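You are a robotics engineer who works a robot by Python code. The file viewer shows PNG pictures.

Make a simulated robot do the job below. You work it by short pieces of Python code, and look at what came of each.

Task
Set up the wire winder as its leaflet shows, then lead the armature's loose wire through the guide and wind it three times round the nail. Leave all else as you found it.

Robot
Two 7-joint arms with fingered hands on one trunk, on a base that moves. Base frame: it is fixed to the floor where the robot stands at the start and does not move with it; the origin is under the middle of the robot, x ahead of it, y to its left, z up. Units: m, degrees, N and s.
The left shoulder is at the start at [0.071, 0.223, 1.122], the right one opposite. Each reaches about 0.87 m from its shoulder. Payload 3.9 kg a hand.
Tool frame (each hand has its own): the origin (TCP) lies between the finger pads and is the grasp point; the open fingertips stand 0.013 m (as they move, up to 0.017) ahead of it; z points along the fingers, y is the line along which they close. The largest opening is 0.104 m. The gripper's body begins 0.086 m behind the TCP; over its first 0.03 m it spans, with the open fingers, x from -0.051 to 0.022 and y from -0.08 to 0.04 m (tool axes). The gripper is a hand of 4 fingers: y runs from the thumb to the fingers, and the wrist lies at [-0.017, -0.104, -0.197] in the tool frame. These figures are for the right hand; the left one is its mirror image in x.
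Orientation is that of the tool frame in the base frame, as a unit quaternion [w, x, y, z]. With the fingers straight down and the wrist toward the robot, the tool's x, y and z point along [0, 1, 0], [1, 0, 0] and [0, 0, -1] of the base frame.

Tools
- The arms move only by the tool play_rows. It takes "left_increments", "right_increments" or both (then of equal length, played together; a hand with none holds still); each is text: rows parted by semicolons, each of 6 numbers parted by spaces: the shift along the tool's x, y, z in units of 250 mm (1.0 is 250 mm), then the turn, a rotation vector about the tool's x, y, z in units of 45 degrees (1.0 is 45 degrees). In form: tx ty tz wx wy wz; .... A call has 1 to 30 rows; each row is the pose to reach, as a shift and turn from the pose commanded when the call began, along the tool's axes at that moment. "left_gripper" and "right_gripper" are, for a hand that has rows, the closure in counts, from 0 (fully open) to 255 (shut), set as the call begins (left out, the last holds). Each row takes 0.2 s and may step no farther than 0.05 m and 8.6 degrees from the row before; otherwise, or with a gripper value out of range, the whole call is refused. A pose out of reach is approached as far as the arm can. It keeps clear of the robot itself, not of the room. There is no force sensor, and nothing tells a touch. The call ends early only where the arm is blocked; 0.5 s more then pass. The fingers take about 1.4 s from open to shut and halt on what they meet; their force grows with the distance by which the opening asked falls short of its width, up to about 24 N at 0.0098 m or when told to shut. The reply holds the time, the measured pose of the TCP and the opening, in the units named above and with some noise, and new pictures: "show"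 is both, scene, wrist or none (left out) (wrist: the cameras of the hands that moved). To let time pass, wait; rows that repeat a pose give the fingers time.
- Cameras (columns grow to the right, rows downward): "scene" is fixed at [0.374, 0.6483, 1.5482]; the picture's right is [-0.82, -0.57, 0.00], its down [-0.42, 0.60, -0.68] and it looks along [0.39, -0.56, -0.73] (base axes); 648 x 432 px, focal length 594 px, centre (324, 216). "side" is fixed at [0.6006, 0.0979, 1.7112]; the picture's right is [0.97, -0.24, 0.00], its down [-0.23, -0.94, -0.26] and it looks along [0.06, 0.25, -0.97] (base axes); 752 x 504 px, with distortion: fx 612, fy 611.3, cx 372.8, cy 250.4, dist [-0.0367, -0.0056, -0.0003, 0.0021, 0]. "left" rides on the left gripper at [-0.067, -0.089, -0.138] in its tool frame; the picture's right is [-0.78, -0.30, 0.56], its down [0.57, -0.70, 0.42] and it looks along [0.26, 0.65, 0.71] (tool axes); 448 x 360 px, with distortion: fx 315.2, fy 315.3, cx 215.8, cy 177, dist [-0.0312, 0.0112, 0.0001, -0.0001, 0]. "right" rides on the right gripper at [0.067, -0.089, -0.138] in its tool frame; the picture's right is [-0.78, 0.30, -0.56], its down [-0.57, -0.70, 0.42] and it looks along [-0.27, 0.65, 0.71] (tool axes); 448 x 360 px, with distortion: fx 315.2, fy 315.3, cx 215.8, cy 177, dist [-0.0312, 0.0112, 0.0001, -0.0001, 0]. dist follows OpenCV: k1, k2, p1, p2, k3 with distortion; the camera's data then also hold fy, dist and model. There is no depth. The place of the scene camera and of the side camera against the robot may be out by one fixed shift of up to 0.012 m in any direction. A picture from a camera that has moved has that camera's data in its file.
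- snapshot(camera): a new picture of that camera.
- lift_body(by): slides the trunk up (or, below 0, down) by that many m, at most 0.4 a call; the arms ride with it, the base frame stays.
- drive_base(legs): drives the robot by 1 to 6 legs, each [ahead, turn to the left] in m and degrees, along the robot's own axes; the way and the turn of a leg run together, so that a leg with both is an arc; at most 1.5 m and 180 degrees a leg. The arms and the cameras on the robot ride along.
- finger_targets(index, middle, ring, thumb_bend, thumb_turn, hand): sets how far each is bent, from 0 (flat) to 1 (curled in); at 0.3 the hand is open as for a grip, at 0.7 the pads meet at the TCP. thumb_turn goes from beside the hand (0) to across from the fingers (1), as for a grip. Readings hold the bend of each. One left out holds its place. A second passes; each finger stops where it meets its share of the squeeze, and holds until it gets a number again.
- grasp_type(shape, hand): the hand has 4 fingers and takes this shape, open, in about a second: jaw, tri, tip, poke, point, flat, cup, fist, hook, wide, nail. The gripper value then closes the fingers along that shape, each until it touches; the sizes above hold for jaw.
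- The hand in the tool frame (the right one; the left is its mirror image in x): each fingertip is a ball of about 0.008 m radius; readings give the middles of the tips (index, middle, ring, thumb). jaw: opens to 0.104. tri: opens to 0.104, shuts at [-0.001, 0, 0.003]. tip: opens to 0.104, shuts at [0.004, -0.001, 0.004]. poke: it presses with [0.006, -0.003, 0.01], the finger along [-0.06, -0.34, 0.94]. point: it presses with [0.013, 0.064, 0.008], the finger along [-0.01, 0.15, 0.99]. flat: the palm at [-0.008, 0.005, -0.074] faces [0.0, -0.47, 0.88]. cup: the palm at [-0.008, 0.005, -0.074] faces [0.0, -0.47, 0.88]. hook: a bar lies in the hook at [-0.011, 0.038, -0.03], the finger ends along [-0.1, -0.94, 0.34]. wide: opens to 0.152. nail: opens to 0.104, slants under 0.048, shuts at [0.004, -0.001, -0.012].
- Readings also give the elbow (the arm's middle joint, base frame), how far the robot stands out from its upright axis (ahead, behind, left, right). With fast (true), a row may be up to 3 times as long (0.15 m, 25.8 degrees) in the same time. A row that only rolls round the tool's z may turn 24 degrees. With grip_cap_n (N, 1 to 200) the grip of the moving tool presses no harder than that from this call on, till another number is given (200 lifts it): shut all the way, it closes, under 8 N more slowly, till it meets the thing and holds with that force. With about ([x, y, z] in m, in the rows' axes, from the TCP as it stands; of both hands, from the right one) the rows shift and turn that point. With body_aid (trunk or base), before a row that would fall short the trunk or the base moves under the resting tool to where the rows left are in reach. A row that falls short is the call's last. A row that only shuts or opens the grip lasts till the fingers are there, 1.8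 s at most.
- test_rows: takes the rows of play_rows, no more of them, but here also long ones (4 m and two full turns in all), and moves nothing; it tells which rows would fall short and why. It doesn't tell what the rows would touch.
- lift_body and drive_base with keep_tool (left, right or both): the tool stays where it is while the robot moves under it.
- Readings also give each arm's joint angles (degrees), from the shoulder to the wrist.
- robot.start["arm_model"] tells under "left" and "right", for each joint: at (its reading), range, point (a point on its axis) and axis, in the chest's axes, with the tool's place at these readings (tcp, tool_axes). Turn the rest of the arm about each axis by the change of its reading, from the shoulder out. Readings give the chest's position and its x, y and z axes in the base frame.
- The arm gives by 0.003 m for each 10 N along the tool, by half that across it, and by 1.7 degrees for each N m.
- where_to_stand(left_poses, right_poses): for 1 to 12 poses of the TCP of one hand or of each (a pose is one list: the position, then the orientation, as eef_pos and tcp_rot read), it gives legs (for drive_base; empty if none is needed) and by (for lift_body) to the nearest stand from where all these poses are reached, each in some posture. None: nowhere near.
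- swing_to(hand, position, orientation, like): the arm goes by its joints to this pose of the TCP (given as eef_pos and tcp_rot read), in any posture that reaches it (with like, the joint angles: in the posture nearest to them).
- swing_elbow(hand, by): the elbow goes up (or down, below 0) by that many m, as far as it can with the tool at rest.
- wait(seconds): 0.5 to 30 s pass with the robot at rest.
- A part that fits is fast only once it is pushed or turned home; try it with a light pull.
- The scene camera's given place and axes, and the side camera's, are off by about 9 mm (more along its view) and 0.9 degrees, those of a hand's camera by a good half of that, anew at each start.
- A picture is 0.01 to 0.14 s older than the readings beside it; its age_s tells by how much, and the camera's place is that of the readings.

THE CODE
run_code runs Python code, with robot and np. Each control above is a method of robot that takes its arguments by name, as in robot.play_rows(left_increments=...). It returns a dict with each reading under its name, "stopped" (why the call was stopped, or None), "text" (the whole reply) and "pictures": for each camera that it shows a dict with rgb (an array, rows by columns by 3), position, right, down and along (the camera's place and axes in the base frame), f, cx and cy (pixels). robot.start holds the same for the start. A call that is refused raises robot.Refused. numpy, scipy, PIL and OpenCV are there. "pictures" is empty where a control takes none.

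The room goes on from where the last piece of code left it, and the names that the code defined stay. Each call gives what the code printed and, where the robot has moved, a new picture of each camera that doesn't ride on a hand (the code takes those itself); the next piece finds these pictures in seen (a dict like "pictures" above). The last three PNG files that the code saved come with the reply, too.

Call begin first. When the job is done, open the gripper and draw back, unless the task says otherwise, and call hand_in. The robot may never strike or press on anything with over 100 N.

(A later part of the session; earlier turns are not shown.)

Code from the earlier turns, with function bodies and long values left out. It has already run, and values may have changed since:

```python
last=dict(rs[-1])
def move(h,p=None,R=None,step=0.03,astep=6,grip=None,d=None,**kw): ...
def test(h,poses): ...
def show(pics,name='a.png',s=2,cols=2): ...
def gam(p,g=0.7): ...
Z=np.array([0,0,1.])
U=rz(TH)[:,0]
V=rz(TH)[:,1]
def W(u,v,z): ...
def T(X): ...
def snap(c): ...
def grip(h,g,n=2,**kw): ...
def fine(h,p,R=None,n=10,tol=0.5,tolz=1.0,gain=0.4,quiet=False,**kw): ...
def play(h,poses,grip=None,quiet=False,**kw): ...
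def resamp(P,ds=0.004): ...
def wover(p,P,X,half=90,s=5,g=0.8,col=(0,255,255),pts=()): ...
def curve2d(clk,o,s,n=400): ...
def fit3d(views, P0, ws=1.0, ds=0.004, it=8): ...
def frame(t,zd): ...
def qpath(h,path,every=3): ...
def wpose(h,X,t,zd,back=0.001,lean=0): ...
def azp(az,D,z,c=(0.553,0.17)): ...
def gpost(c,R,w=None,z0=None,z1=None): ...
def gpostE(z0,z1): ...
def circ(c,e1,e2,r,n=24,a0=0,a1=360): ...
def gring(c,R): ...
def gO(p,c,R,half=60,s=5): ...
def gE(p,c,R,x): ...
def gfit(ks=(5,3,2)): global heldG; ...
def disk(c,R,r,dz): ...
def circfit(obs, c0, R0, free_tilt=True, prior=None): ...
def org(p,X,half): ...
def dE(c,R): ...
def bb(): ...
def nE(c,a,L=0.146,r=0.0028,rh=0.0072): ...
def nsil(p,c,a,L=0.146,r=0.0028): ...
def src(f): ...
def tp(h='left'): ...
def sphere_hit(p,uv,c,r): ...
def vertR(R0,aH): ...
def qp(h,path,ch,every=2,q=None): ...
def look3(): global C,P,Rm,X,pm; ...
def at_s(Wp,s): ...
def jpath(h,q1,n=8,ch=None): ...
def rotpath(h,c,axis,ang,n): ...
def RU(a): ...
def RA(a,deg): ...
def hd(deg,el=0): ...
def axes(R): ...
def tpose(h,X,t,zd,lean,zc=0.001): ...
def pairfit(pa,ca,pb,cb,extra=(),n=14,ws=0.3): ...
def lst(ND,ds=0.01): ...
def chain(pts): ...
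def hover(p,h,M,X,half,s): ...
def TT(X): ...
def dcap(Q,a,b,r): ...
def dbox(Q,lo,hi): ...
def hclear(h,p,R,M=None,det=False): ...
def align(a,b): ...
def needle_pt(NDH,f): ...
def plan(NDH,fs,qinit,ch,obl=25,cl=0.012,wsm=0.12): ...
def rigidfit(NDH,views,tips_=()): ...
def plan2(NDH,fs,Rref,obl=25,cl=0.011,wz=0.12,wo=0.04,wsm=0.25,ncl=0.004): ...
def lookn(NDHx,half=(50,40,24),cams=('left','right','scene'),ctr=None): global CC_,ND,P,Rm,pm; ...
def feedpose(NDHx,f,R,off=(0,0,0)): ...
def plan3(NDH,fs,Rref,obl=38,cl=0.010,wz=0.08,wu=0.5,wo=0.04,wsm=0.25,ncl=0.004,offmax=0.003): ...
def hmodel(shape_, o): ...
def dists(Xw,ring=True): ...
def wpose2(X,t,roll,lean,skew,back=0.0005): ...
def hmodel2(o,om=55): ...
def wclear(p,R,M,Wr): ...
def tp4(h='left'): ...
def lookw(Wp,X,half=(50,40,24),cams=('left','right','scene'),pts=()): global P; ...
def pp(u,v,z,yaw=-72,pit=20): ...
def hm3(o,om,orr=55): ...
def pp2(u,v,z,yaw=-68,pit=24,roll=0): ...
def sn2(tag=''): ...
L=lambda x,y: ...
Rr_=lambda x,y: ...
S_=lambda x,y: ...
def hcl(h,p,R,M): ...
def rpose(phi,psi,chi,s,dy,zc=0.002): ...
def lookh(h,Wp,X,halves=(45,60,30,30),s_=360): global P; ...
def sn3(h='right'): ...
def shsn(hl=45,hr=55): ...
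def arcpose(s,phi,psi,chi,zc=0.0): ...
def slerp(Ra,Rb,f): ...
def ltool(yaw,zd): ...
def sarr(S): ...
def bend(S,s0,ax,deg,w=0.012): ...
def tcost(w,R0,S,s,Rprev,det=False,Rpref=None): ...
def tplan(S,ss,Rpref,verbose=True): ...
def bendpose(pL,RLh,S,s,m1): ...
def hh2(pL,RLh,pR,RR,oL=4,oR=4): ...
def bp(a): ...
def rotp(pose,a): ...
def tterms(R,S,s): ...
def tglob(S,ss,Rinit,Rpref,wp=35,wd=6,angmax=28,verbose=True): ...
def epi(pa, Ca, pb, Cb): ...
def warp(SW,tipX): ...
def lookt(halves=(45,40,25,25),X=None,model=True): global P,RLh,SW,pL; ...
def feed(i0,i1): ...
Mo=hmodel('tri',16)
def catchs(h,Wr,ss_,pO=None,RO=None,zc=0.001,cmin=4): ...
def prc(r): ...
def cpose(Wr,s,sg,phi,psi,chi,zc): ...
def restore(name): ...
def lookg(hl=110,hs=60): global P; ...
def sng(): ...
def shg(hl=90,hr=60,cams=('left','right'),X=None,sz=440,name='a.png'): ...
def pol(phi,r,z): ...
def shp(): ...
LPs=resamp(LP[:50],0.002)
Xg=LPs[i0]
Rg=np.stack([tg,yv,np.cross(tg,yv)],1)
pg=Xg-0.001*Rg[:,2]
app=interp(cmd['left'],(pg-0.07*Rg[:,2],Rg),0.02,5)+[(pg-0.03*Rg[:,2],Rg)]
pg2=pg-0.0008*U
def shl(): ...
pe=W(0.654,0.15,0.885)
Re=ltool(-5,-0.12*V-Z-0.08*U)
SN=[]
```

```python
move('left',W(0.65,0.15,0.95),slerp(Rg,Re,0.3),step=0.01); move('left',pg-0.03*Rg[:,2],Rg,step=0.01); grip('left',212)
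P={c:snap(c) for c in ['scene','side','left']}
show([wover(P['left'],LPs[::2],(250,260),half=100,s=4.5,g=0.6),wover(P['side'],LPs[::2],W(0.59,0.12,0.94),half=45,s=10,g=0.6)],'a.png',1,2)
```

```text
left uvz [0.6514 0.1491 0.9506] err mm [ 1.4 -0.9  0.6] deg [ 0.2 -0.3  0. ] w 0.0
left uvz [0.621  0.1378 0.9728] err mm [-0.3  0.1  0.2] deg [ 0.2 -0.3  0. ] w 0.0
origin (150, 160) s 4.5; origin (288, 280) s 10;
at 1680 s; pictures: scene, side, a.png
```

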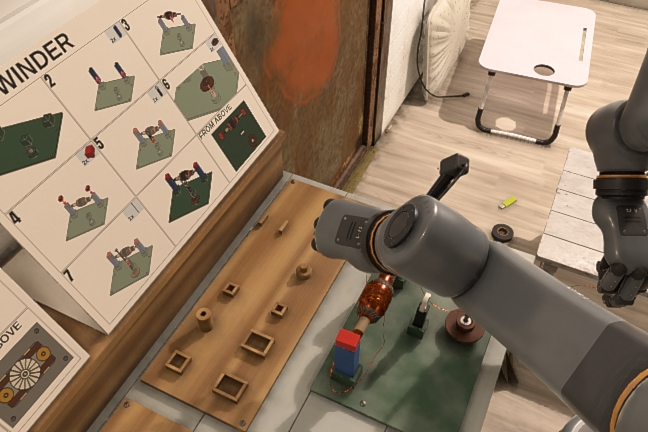

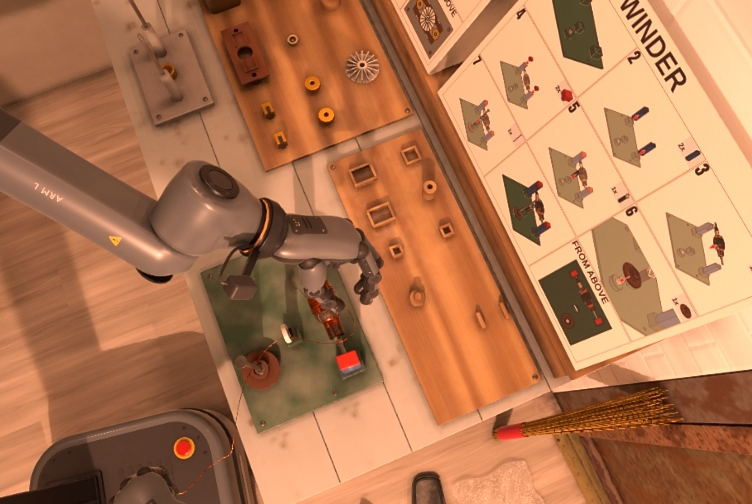

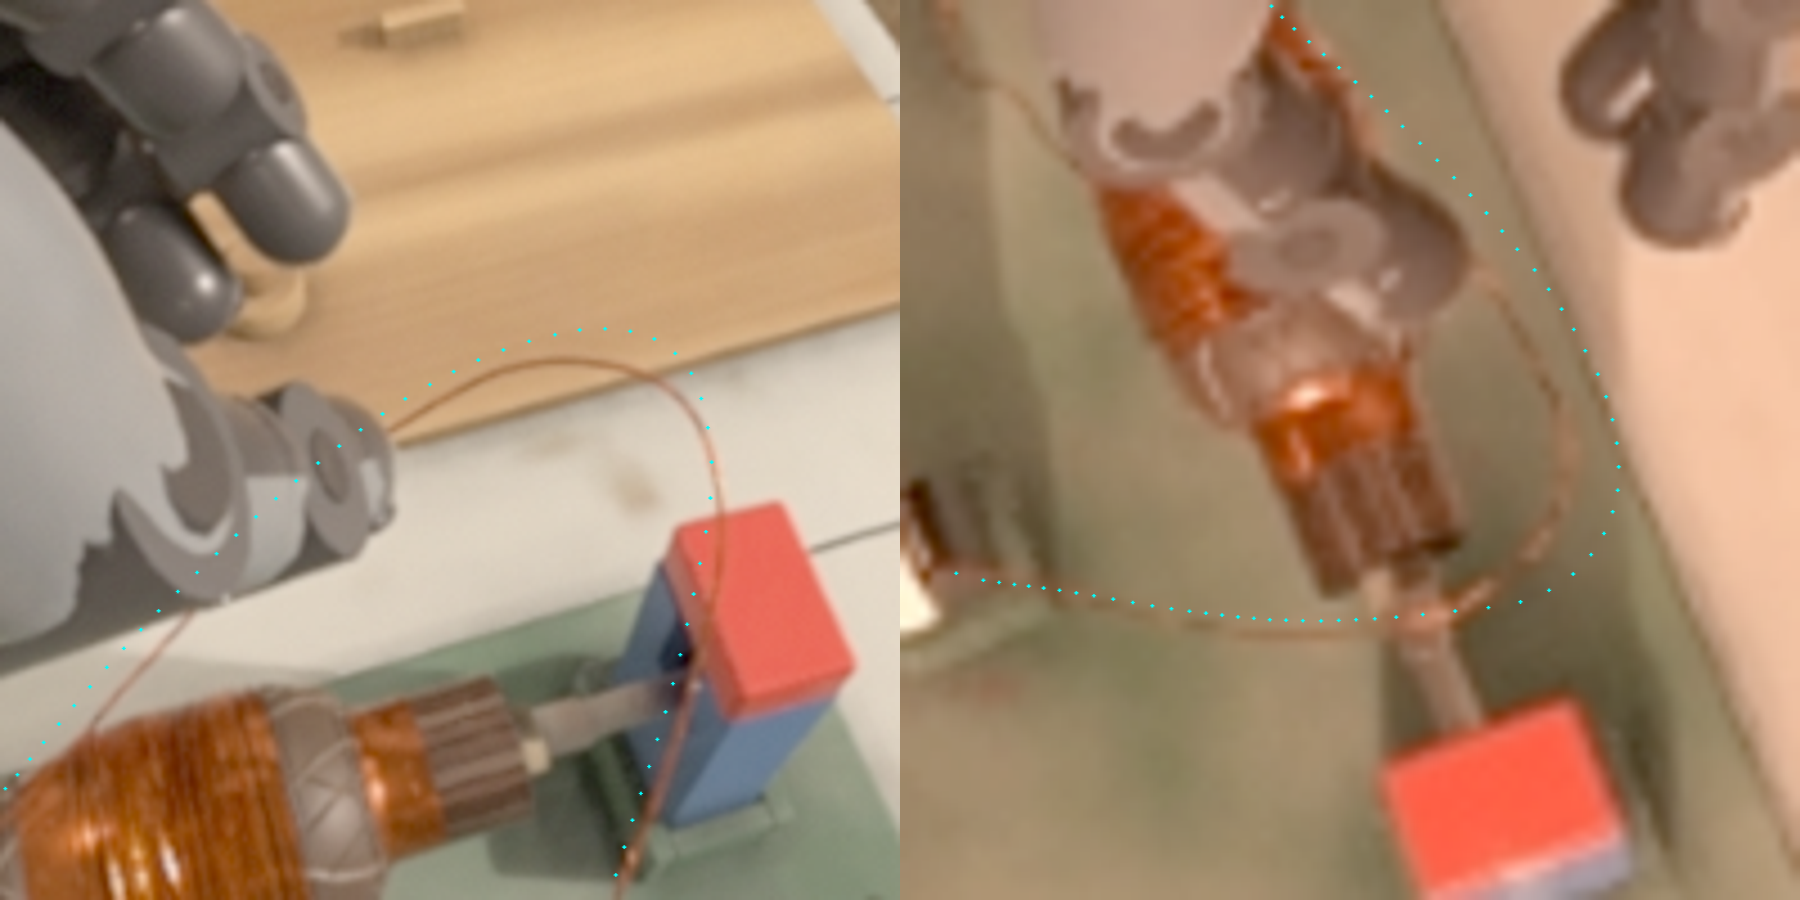

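```python
c1=curve2d([(618,898),(640,830),(665,760),(695,680),(715,590),(721,520),(712,450),(690,400),(650,374),(600,362),(550,360),(500,371),(450,396),(395,431),(290,518),(192,615),(140,668),(95,722)],(150,160),4.5)
c2=curve2d([(x-900,y) for x,y in [(980,578),(1080,603),(1180,622),(1280,634),(1370,630),(1440,617),(1500,585),(1545,535),(1567,470),(1563,410),(1535,350),(1500,298),(1468,255)]],(288,280),10)
c3=curve2d([(x-500,y) for x,y in [(876,498),(888,430),(898,360),(900,300),(890,250),(868,215),(835,198),(800,194),(765,199),(730,214),(690,243),(650,282),(620,323),(590,372),(560,422),(540,455)]],(170,100),250/130)
F=fit3d([(P['left'],c1),(P['side'],c2),(SN[1]['left'],c3)],LPs,ws=0.5,ds=0.004,it=10)
LPs=resamp(F,0.002); print(np.round([T(x) for x in LPs[40:105:5]],4))
i0=np.argmin(abs(np.array([T(x)[1] for x in LPs])-0.122)+(np.arange(len(LPs))<60)); Xg=LPs[i0]; tg=LPs[i0+5]-LPs[i0-5]; tg/=np.linalg.norm(tg); print(T(Xg),T(tg))
yv=U-(U@tg)*tg; yv/=np.linalg.norm(yv); Rg=np.stack([tg,yv,np.cross(tg,yv)],1); pg=Xg+0.0008*Rg[:,2]
print(T(Rg[:,2]),hclear('left',pg,Rg,Mo,True))
move('left',pg-0.02*Rg[:,2],Rg,step=0.01); move('left',pg,Rg,step=0.008); fine('left',pg,Rg)
SN=[]; grip('left',238); sng(); grip('left',255,3); sng(); print(tp())
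shl()
```

```text
rms px 0.82
[[0.5772 0.0983 0.9559]
 [0.5821 0.0956 0.9642]
 [0.5883 0.0934 0.9718]
 [0.5972 0.0924 0.9754]
 [0.6059 0.0957 0.9722]
 [0.6121 0.1017 0.9672]
 [0.6155 0.1093 0.9619]
 [0.6155 0.1184 0.9578]
 [0.6131 0.1278 0.9555]
 [0.6093 0.1368 0.9535]
 [0.6051 0.1454 0.9503]
 [0.6021 0.1531 0.9449]
 [0.6011 0.1594 0.9372]]
[0.6147 0.1222 0.9568] [-0.2087  0.9417 -0.2637]
[-0.     -0.2697 -0.9629] {'arm': 45, 'post': 38, 'nail': 81, 'plate': 116, 'guide': 78}
left uvz [0.615  0.1275 0.9754] err mm [0.3 0.1 0.1] deg [-0.3 -0.2 -0.2] w 0.0174
left uvz [0.6152 0.1231 0.9564] err mm [0.5 1.1 0.4] deg [-0.4 -0.1 -0.1] w 0.0174
left uvz [0.6148 0.122  0.9565] off [0.  0.  0.5] [ 0.11  0.06 -0.05] w 0.0174 it 2
[[-7.3, 0.0, 4.0], [11.5, 0.0, 4.0], [1.0, -4.9, 3.6]]
origin (170, 100) s 1.9230769230769231; origin (170, 100) s 1.9230769230769231; origin (257, 260) s 3.5714285714285716; origin (257, 260) s 3.5714285714285716; origin (332, 219) s 3.5714285714285716; origin (332, 219) s 3.5714285714285716;
at 1685 s; pictures: scene, side, a.png
```

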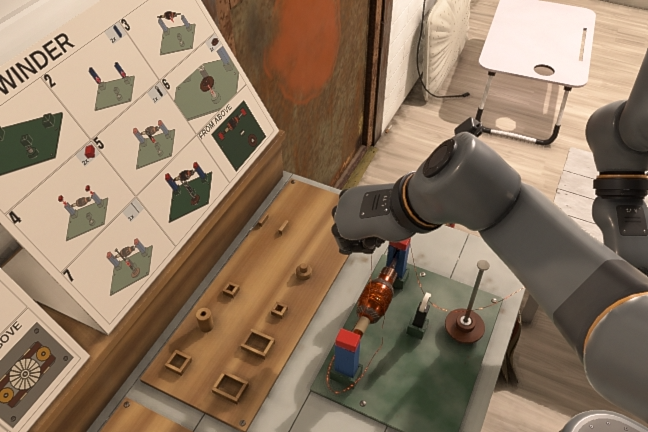

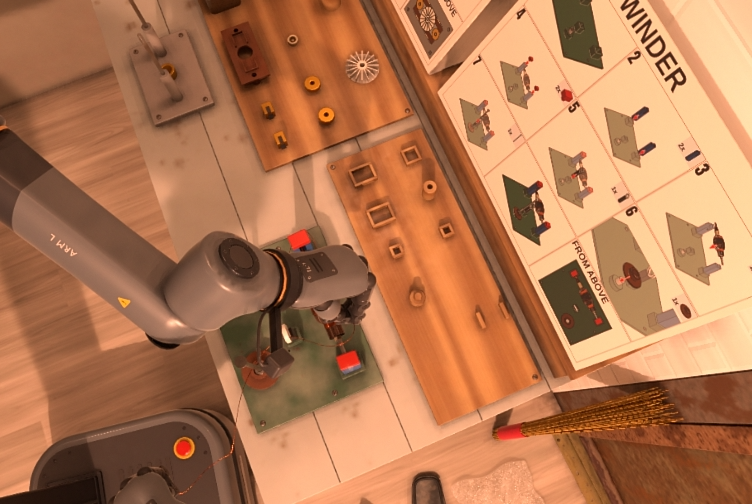

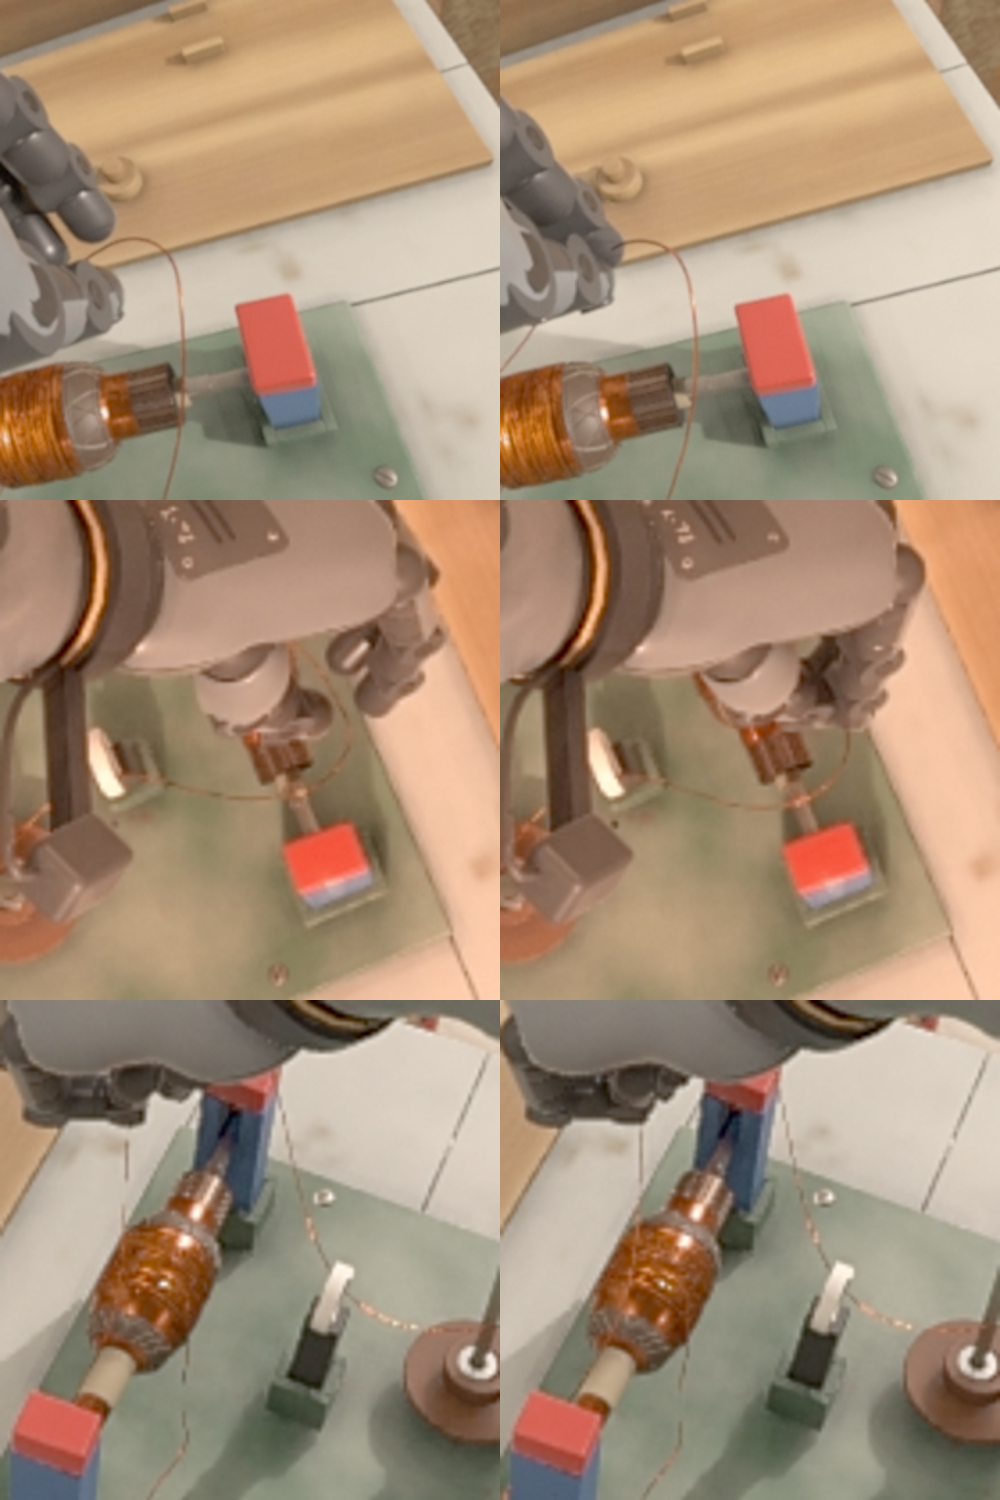

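```python
SN=SN[1:]
move('left',d=0.011*U+0.004*V-0.003*Z,step=0.004); sng(); print(tp())
show([wover(s[c],None,X,half=hh_,s=300/hh_,g=0.6) for c,hh_,X in (('left',80,(230,250)),('side',40,W(0.6,0.11,0.95)),('scene',50,W(0.6,0.13,0.94))) for s in SN],'a.png',1,len(SN))
```

```text
left uvz [0.6277 0.1267 0.9533] err mm [2.2 0.5 0.8] deg [-0.   0.  -0.1] w 0.0
[[-7.6, 2.2, 4.1], [11.5, 0.0, 4.0], [1.0, -4.9, 3.6]]
origin (150, 170) s 3.75; origin (150, 170) s 3.75; origin (303, 288) s 7.5; origin (303, 288) s 7.5; origin (329, 204) s 6.0; origin (329, 204) s 6.0;
at 1687 s; pictures: scene, side, a.png
```

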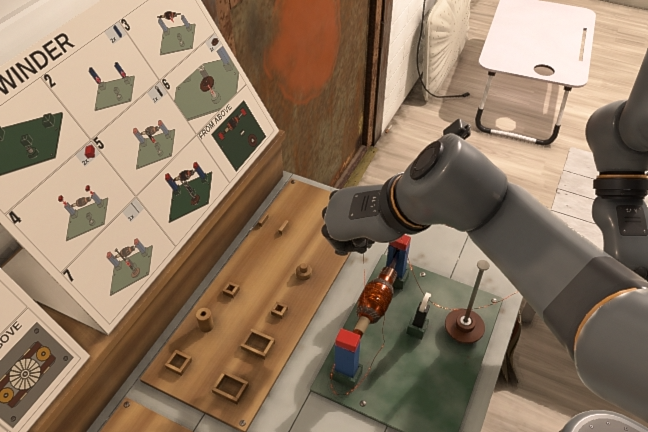

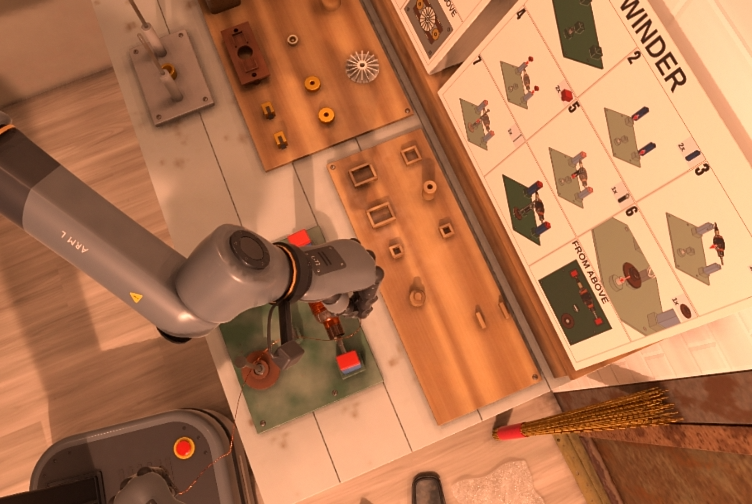

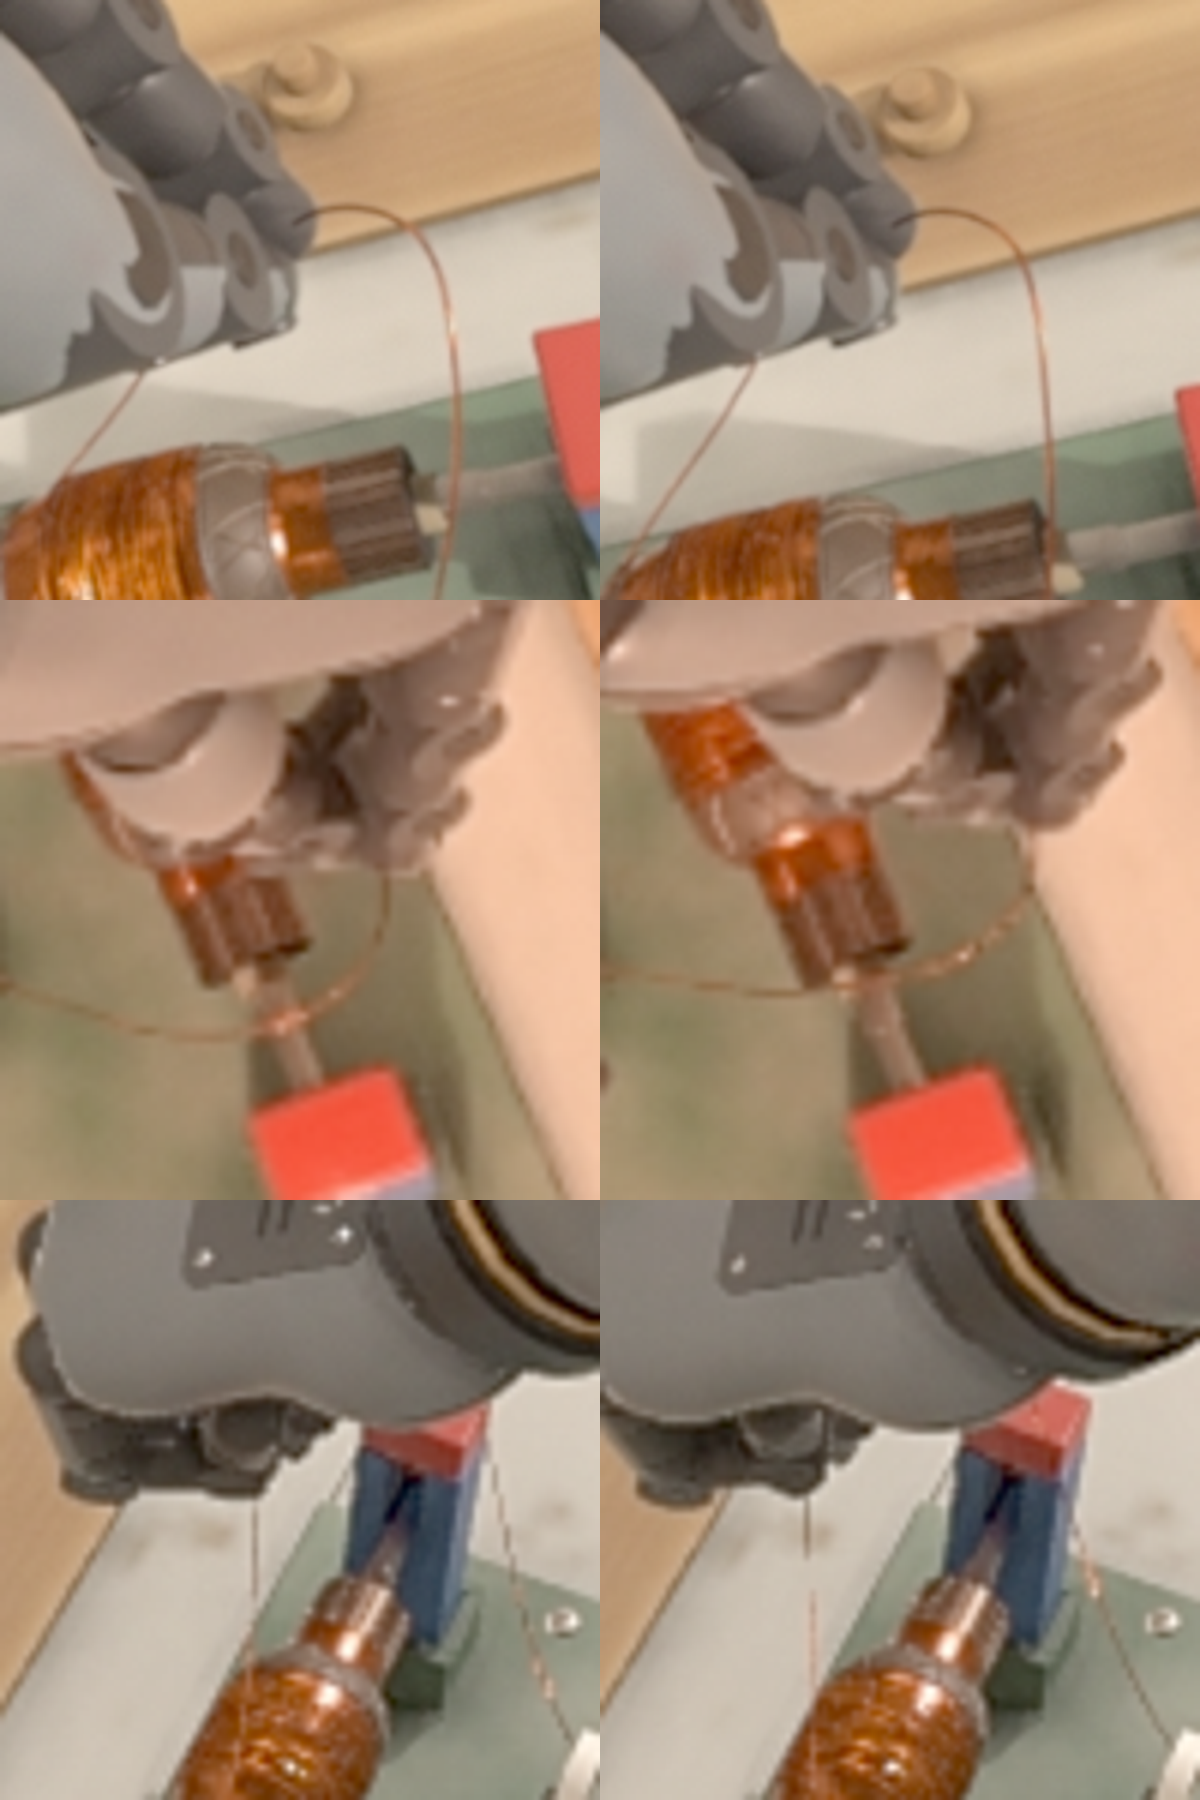

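```python
Re=ltool(0,0.1*V-Z-0.12*U); pe=W(0.648,0.128,0.888); print(hclear('left',pe,Re,Mo,True)); test('left',[(pe,Re)])
SN=[]
for k,X in enumerate([W(0.637,0.128,0.934),W(0.644,0.128,0.912),pe]):
    move('left',X,slerp(Rg,Re,(k+1)/3),step=0.004,astep=2); sng()
print(tp())
show([wover(s[c],None,X,half=hh_,s=250/hh_,g=0.6) for c,hh_,X in (('left',110,(260,250)),('side',70,W(0.58,0.12,0.92)),('scene',70,W(0.57,0.14,0.9))) for s in SN],'a.png',1,len(SN))
```

```text
{'arm': 19, 'post': 29, 'nail': 91, 'plate': 49, 'guide': 77}
every row is in reach
left fingertips at the last pose, as now bent (base frame): [[0.626, 0.214, 0.884], [0.622, 0.232, 0.886], [0.623, 0.244, 0.956], [0.618, 0.221, 0.887]]
left uvz [0.6374 0.1275 0.9347] err mm [ 0.4 -0.5  0.7] deg [ 0.   0.1 -0. ] w 0.0
left uvz [0.645  0.1282 0.9136] err mm [1.  0.2 1.6] deg [-0.2 -0.3  0.2] w 0.0
left uvz [0.6498 0.1282 0.8891] err mm [1.8 0.2 1.1] deg [-0.2 -0.1  0.3] w 0.0
[[-7.6, 2.2, 4.1], [11.0, -0.3, 4.0], [1.0, -4.9, 3.6]]
origin (150, 140) s 2.272727272727273; origin (150, 140) s 2.272727272727273; origin (150, 140) s 2.272727272727273; origin (257, 260) s 3.5714285714285716; origin (257, 260) s 3.5714285714285716; origin (257, 260) s 3.5714285714285716; origin (325, 216) s 3.5714285714285716; origin (325, 216) s 3.5714285714285716; origin (325, 216) s 3.5714285714285716;
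at 1692 s; pictures: scene, side, a.png
```

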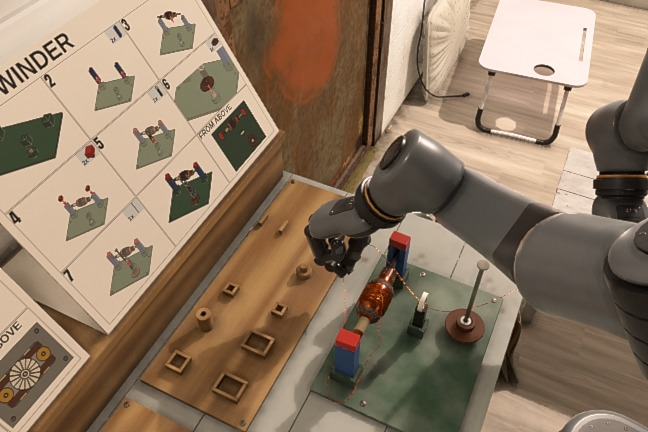

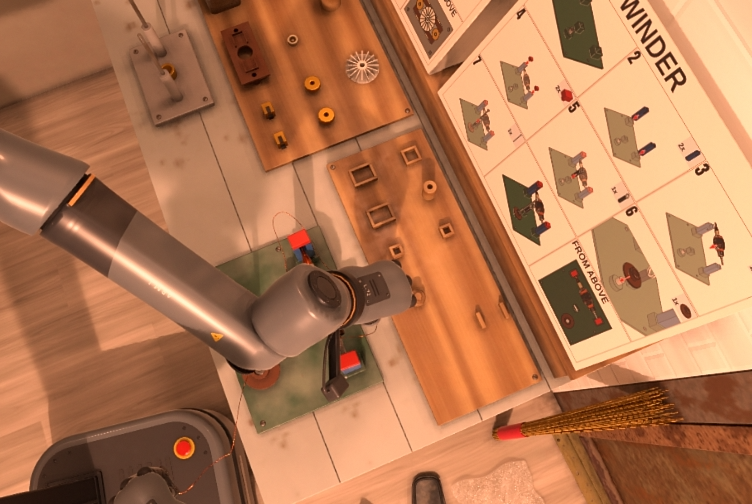

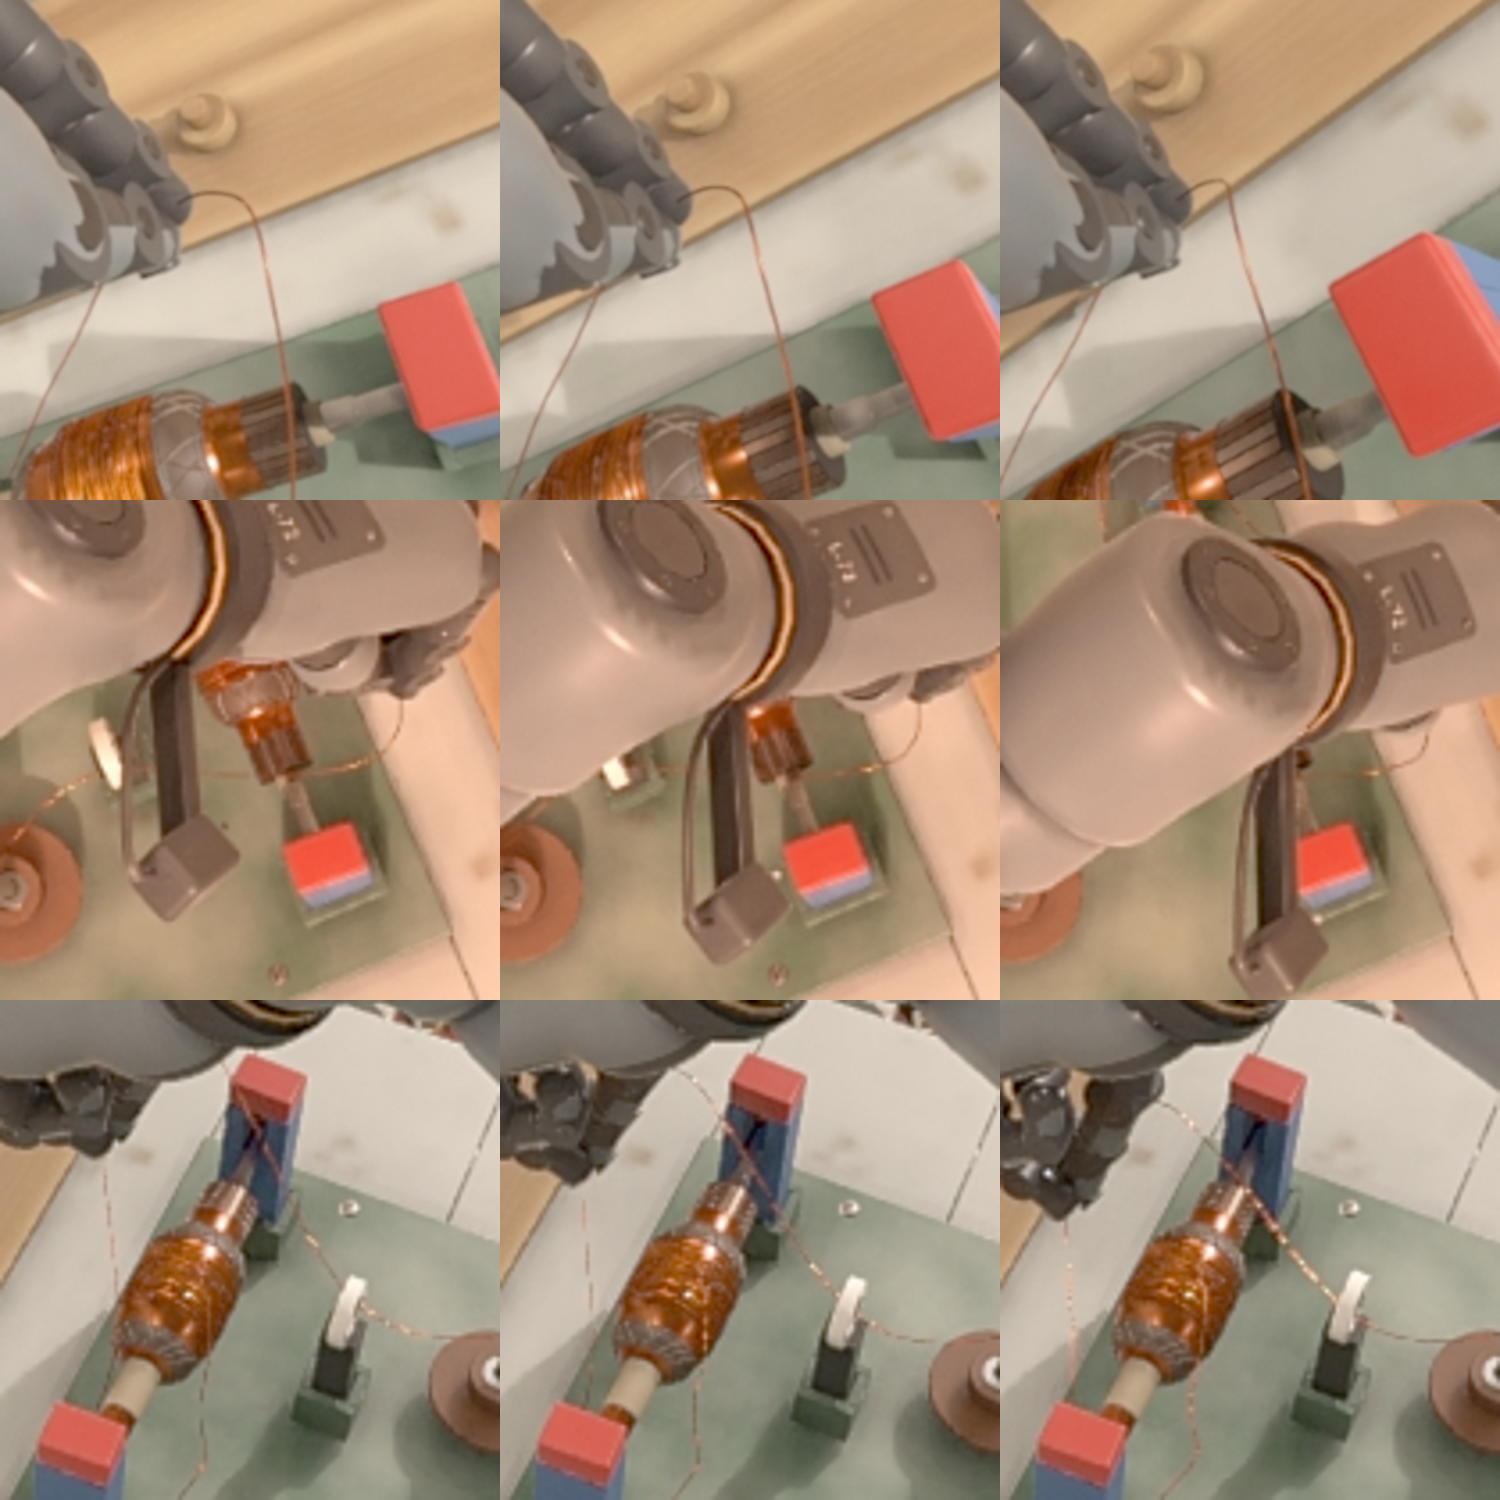

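```python
SN=[]
move('left',W(0.647,0.128,0.874),Re,step=0.004); sng()
move('left',W(0.647,0.128,0.892),Re,step=0.004); grip('left',235); grip('left',215); sng()
move('left',W(0.65,0.13,0.96),slerp(Rg,Re,0.5),step=0.01); sng()
show([wover(s[c],None,X,half=hh_,s=250/hh_,g=0.6) for c,hh_,X in (('left',110,(260,250)),('scene',80,W(0.57,0.16,0.89))) for s in SN],'a.png',1,len(SN))
```

```text
left uvz [0.6485 0.1282 0.8742] err mm [1.5 0.2 0.2] deg [-0.2 -0.1  0.3] w 0.0
left uvz [0.6482 0.1279 0.8914] err mm [ 1.2 -0.1 -0.6] deg [-0.2 -0.1  0.3] w 0.0
left uvz [0.651  0.1303 0.9612] err mm [1.  0.3 1.2] deg [-0.1 -0.2 -0.3] w 0.0159
origin (150, 140) s 2.272727272727273; origin (150, 140) s 2.272727272727273; origin (150, 140) s 2.272727272727273; origin (309, 222) s 3.125; origin (309, 222) s 3.125; origin (309, 222) s 3.125;
at 1698 s; pictures: scene, side, a.png
```

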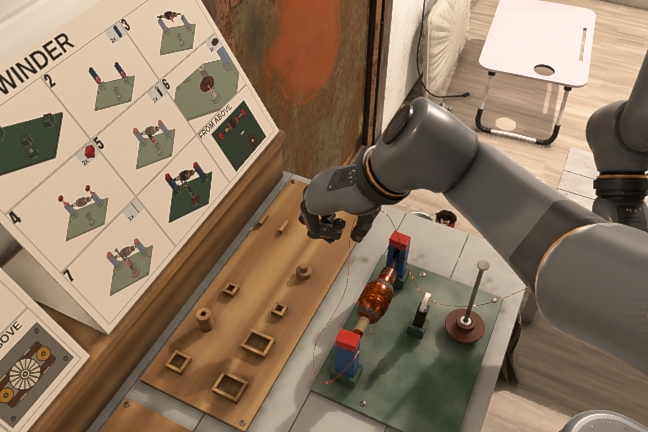

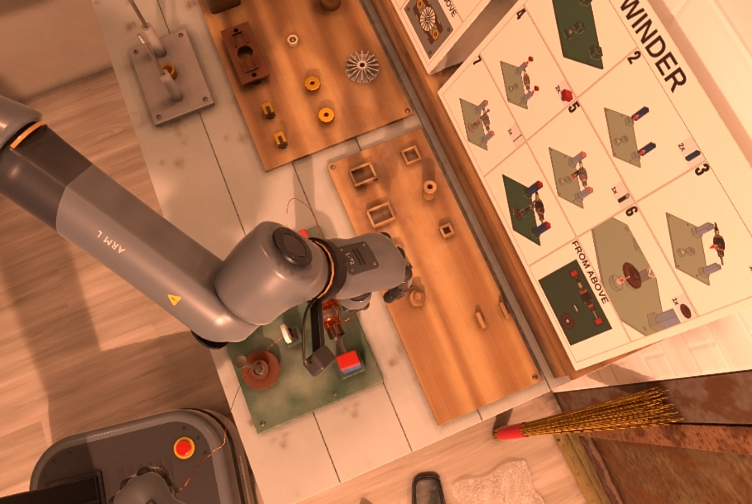

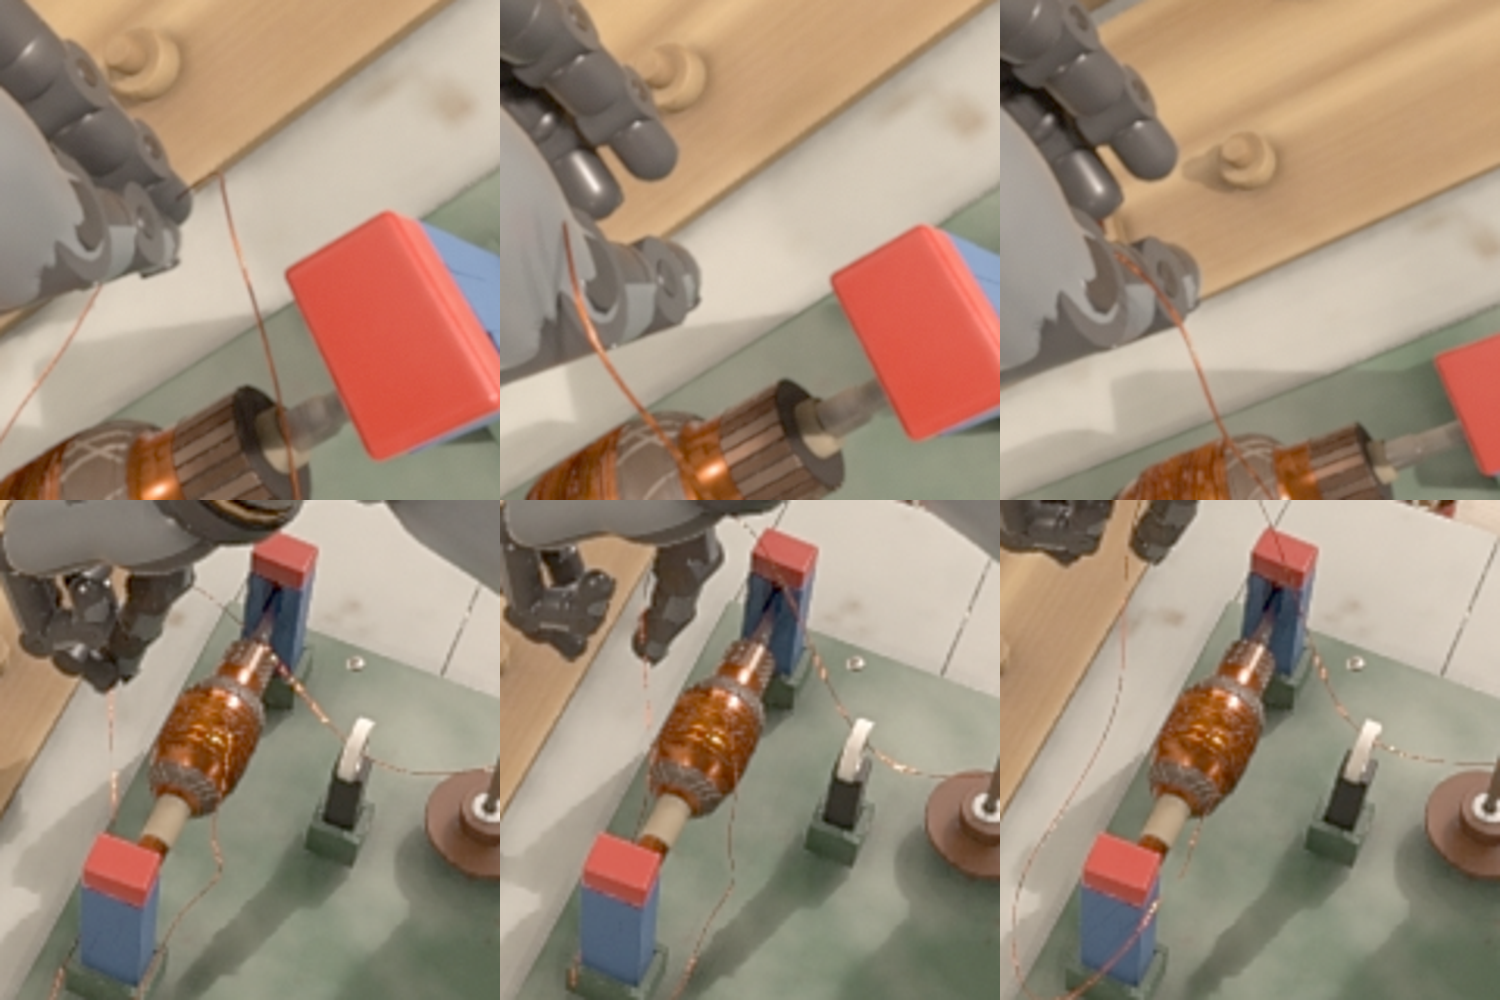

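```python
move('left',W(0.635,0.135,1.0),slerp(Rg,Re,0.2),step=0.008); move('left',W(0.63,0.14,1.04),Rg,step=0.01)
move('left',W(0.56,0.27,1.06),ltool(-55,0.5*U-0.3*V-0.8*Z),step=0.02)
P={c:snap(c) for c in ['scene','side','left','right']}
show([wover(P['left'],None,(350,200),half=110,s=4,g=0.6),wover(P['side'],None,(310,290),half=110,s=4,g=0.6)],'a.png',1,2)
```

```text
left uvz [0.6341 0.1351 0.9986] err mm [-0.9  0.1 -1.4] deg [-0.1 -0.5 -0.1] w 0.0165
left uvz [0.629  0.14   1.0401] err mm [-1.  -0.   0.1] deg [-0.2 -0.1 -0.2] w 0.0165
left uvz [0.5621 0.2707 1.0604] err mm [2.1 0.7 0.4] deg [-0.2 -0.5 -0.1] w 0.0165
origin (240, 90) s 4; origin (200, 180) s 4;
at 1704 s; pictures: scene, side, a.png
```

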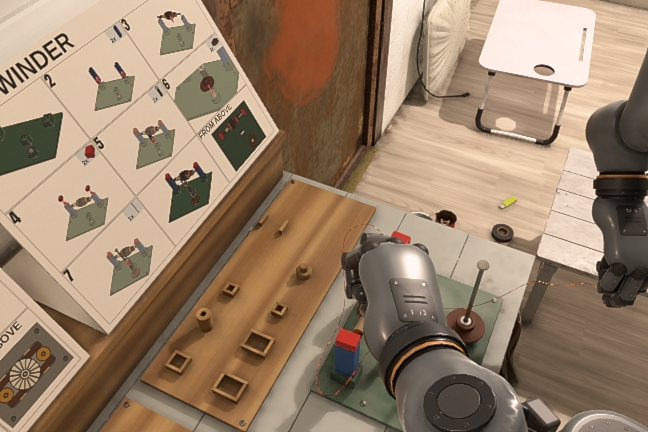

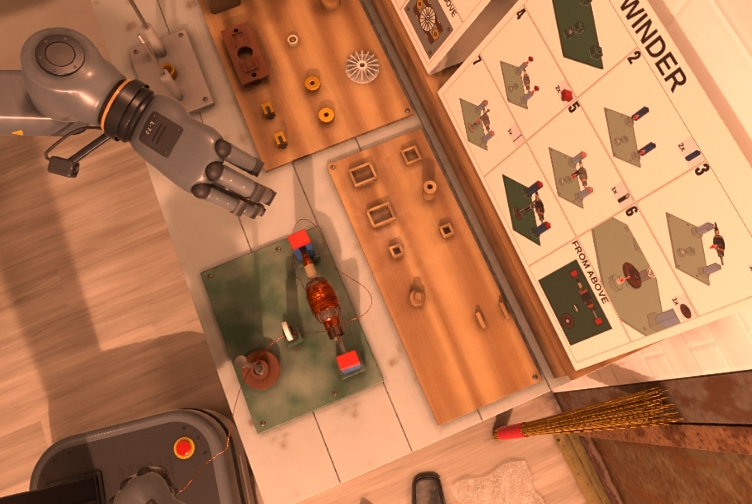

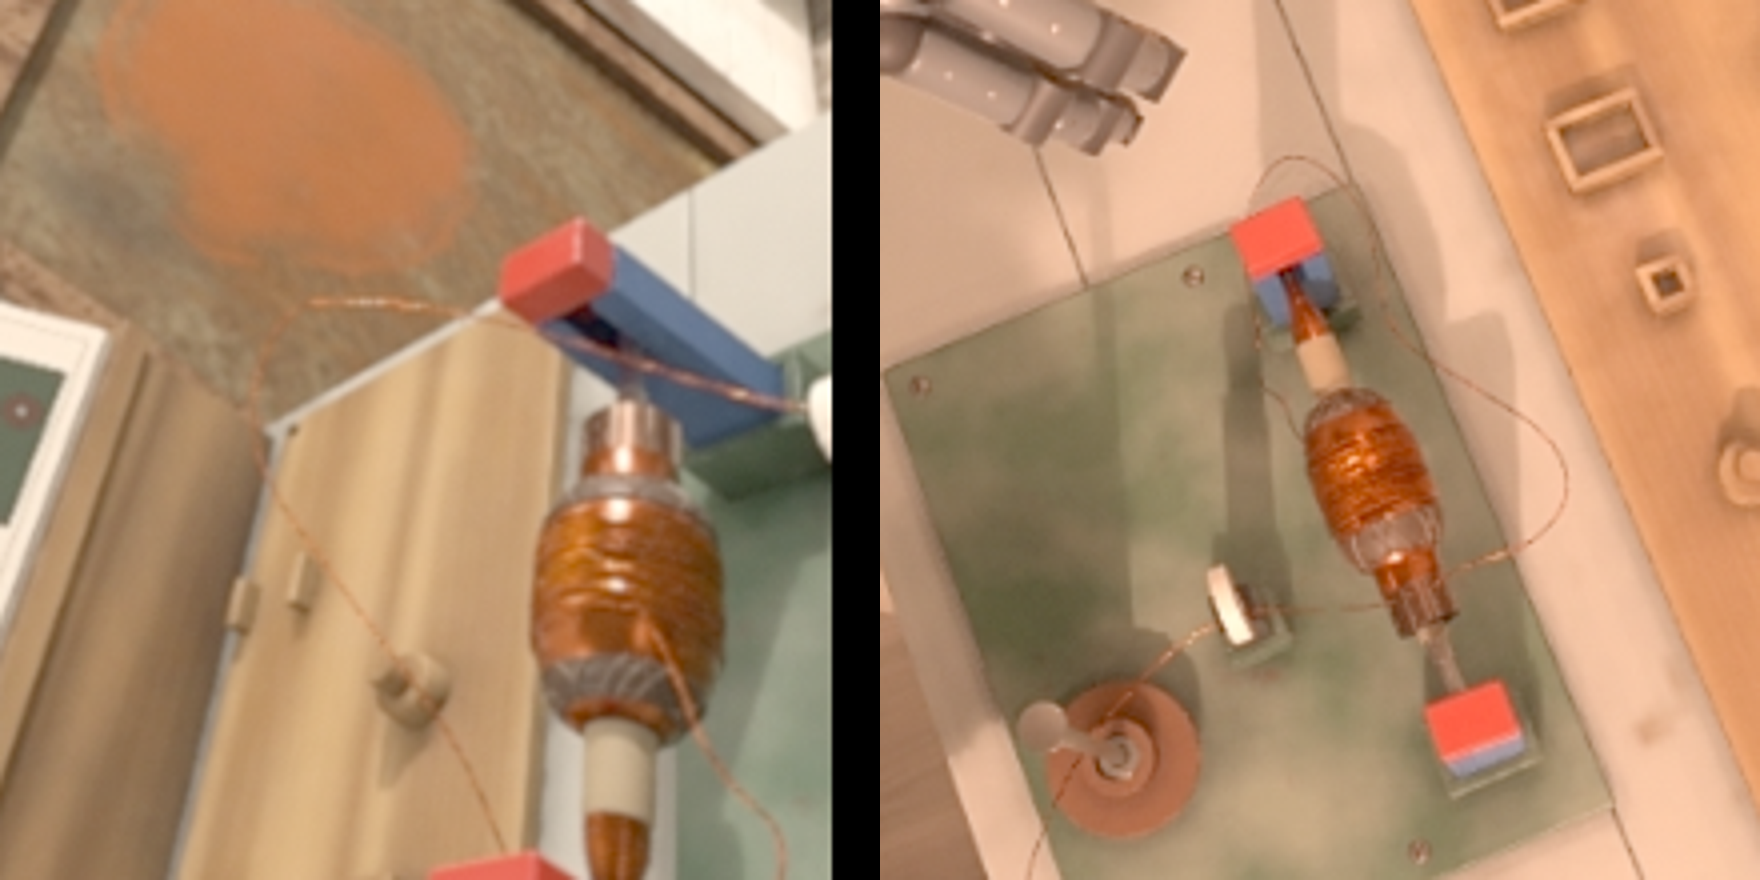

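```python
sl=[(1255,610),(1310,608),(1380,603),(1420,585),(1460,568),(1510,553),(1545,530),(1565,495),(1562,455),(1535,420),(1490,393),(1440,367),(1400,335),(1382,290),(1374,230),(1350,187),(1300,158),(1268,172),(1255,205)]
ll=[(805,408),(760,400),(700,383),(640,362),(580,342),(520,324),(460,311),(400,303),(340,301),(295,308),(268,340),(253,390),(258,450),(280,505),(325,565),(380,635),(430,705),(470,780),(505,850)]
LP=epi(P['side'],curve2d([(x-880,y) for x,y in sl[:14]],(200,180),4,50),P['left'],curve2d(ll,(240,90),4,300))
print(np.round([T(x) for x in LP[::3]],3),sarr(LP)[-1])
for x in LP[::3]: d=T(x)[:2]-[0.4729,0.1156]; print(round(np.degrees(np.arctan2(d[1],d[0]))),round(np.hypot(*d)*1000),round(T(x)[2],3),end=' | ')
show([wover(P['scene'],LP,(370,300),half=110,s=4,g=0.6),gam(P['right'],0.6)],'a.png',1,2)
```

```text
[[0.538 0.138 0.898]
 [0.55  0.132 0.907]
 [0.563 0.125 0.919]
 [0.575 0.119 0.933]
 [0.588 0.116 0.948]
 [0.6   0.115 0.961]
 [0.612 0.113 0.967]
 [0.623 0.112 0.97 ]
 [0.635 0.116 0.967]
 [0.644 0.125 0.961]
 [0.648 0.138 0.952]
 [0.645 0.153 0.939]
 [0.638 0.166 0.926]
 [0.63  0.177 0.922]
 [0.622 0.188 0.917]
 [0.616 0.203 0.906]
 [0.615 0.22  0.89 ]] 0.2756592941452008
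19 68 0.898 | 12 79 0.907 | 6 90 0.919 | 2 102 0.933 | 0 115 0.948 | 0 127 0.961 | -1 139 0.967 | -1 151 0.97 | 0 162 0.967 | 3 171 0.961 | 7 176 0.952 | 12 176 0.939 | 17 173 0.926 | 21 169 0.922 | 26 166 0.917 | 31 168 0.906 | 36 176 0.89 | origin (260, 190) s 4;
at 1704 s; pictures: a.png
```

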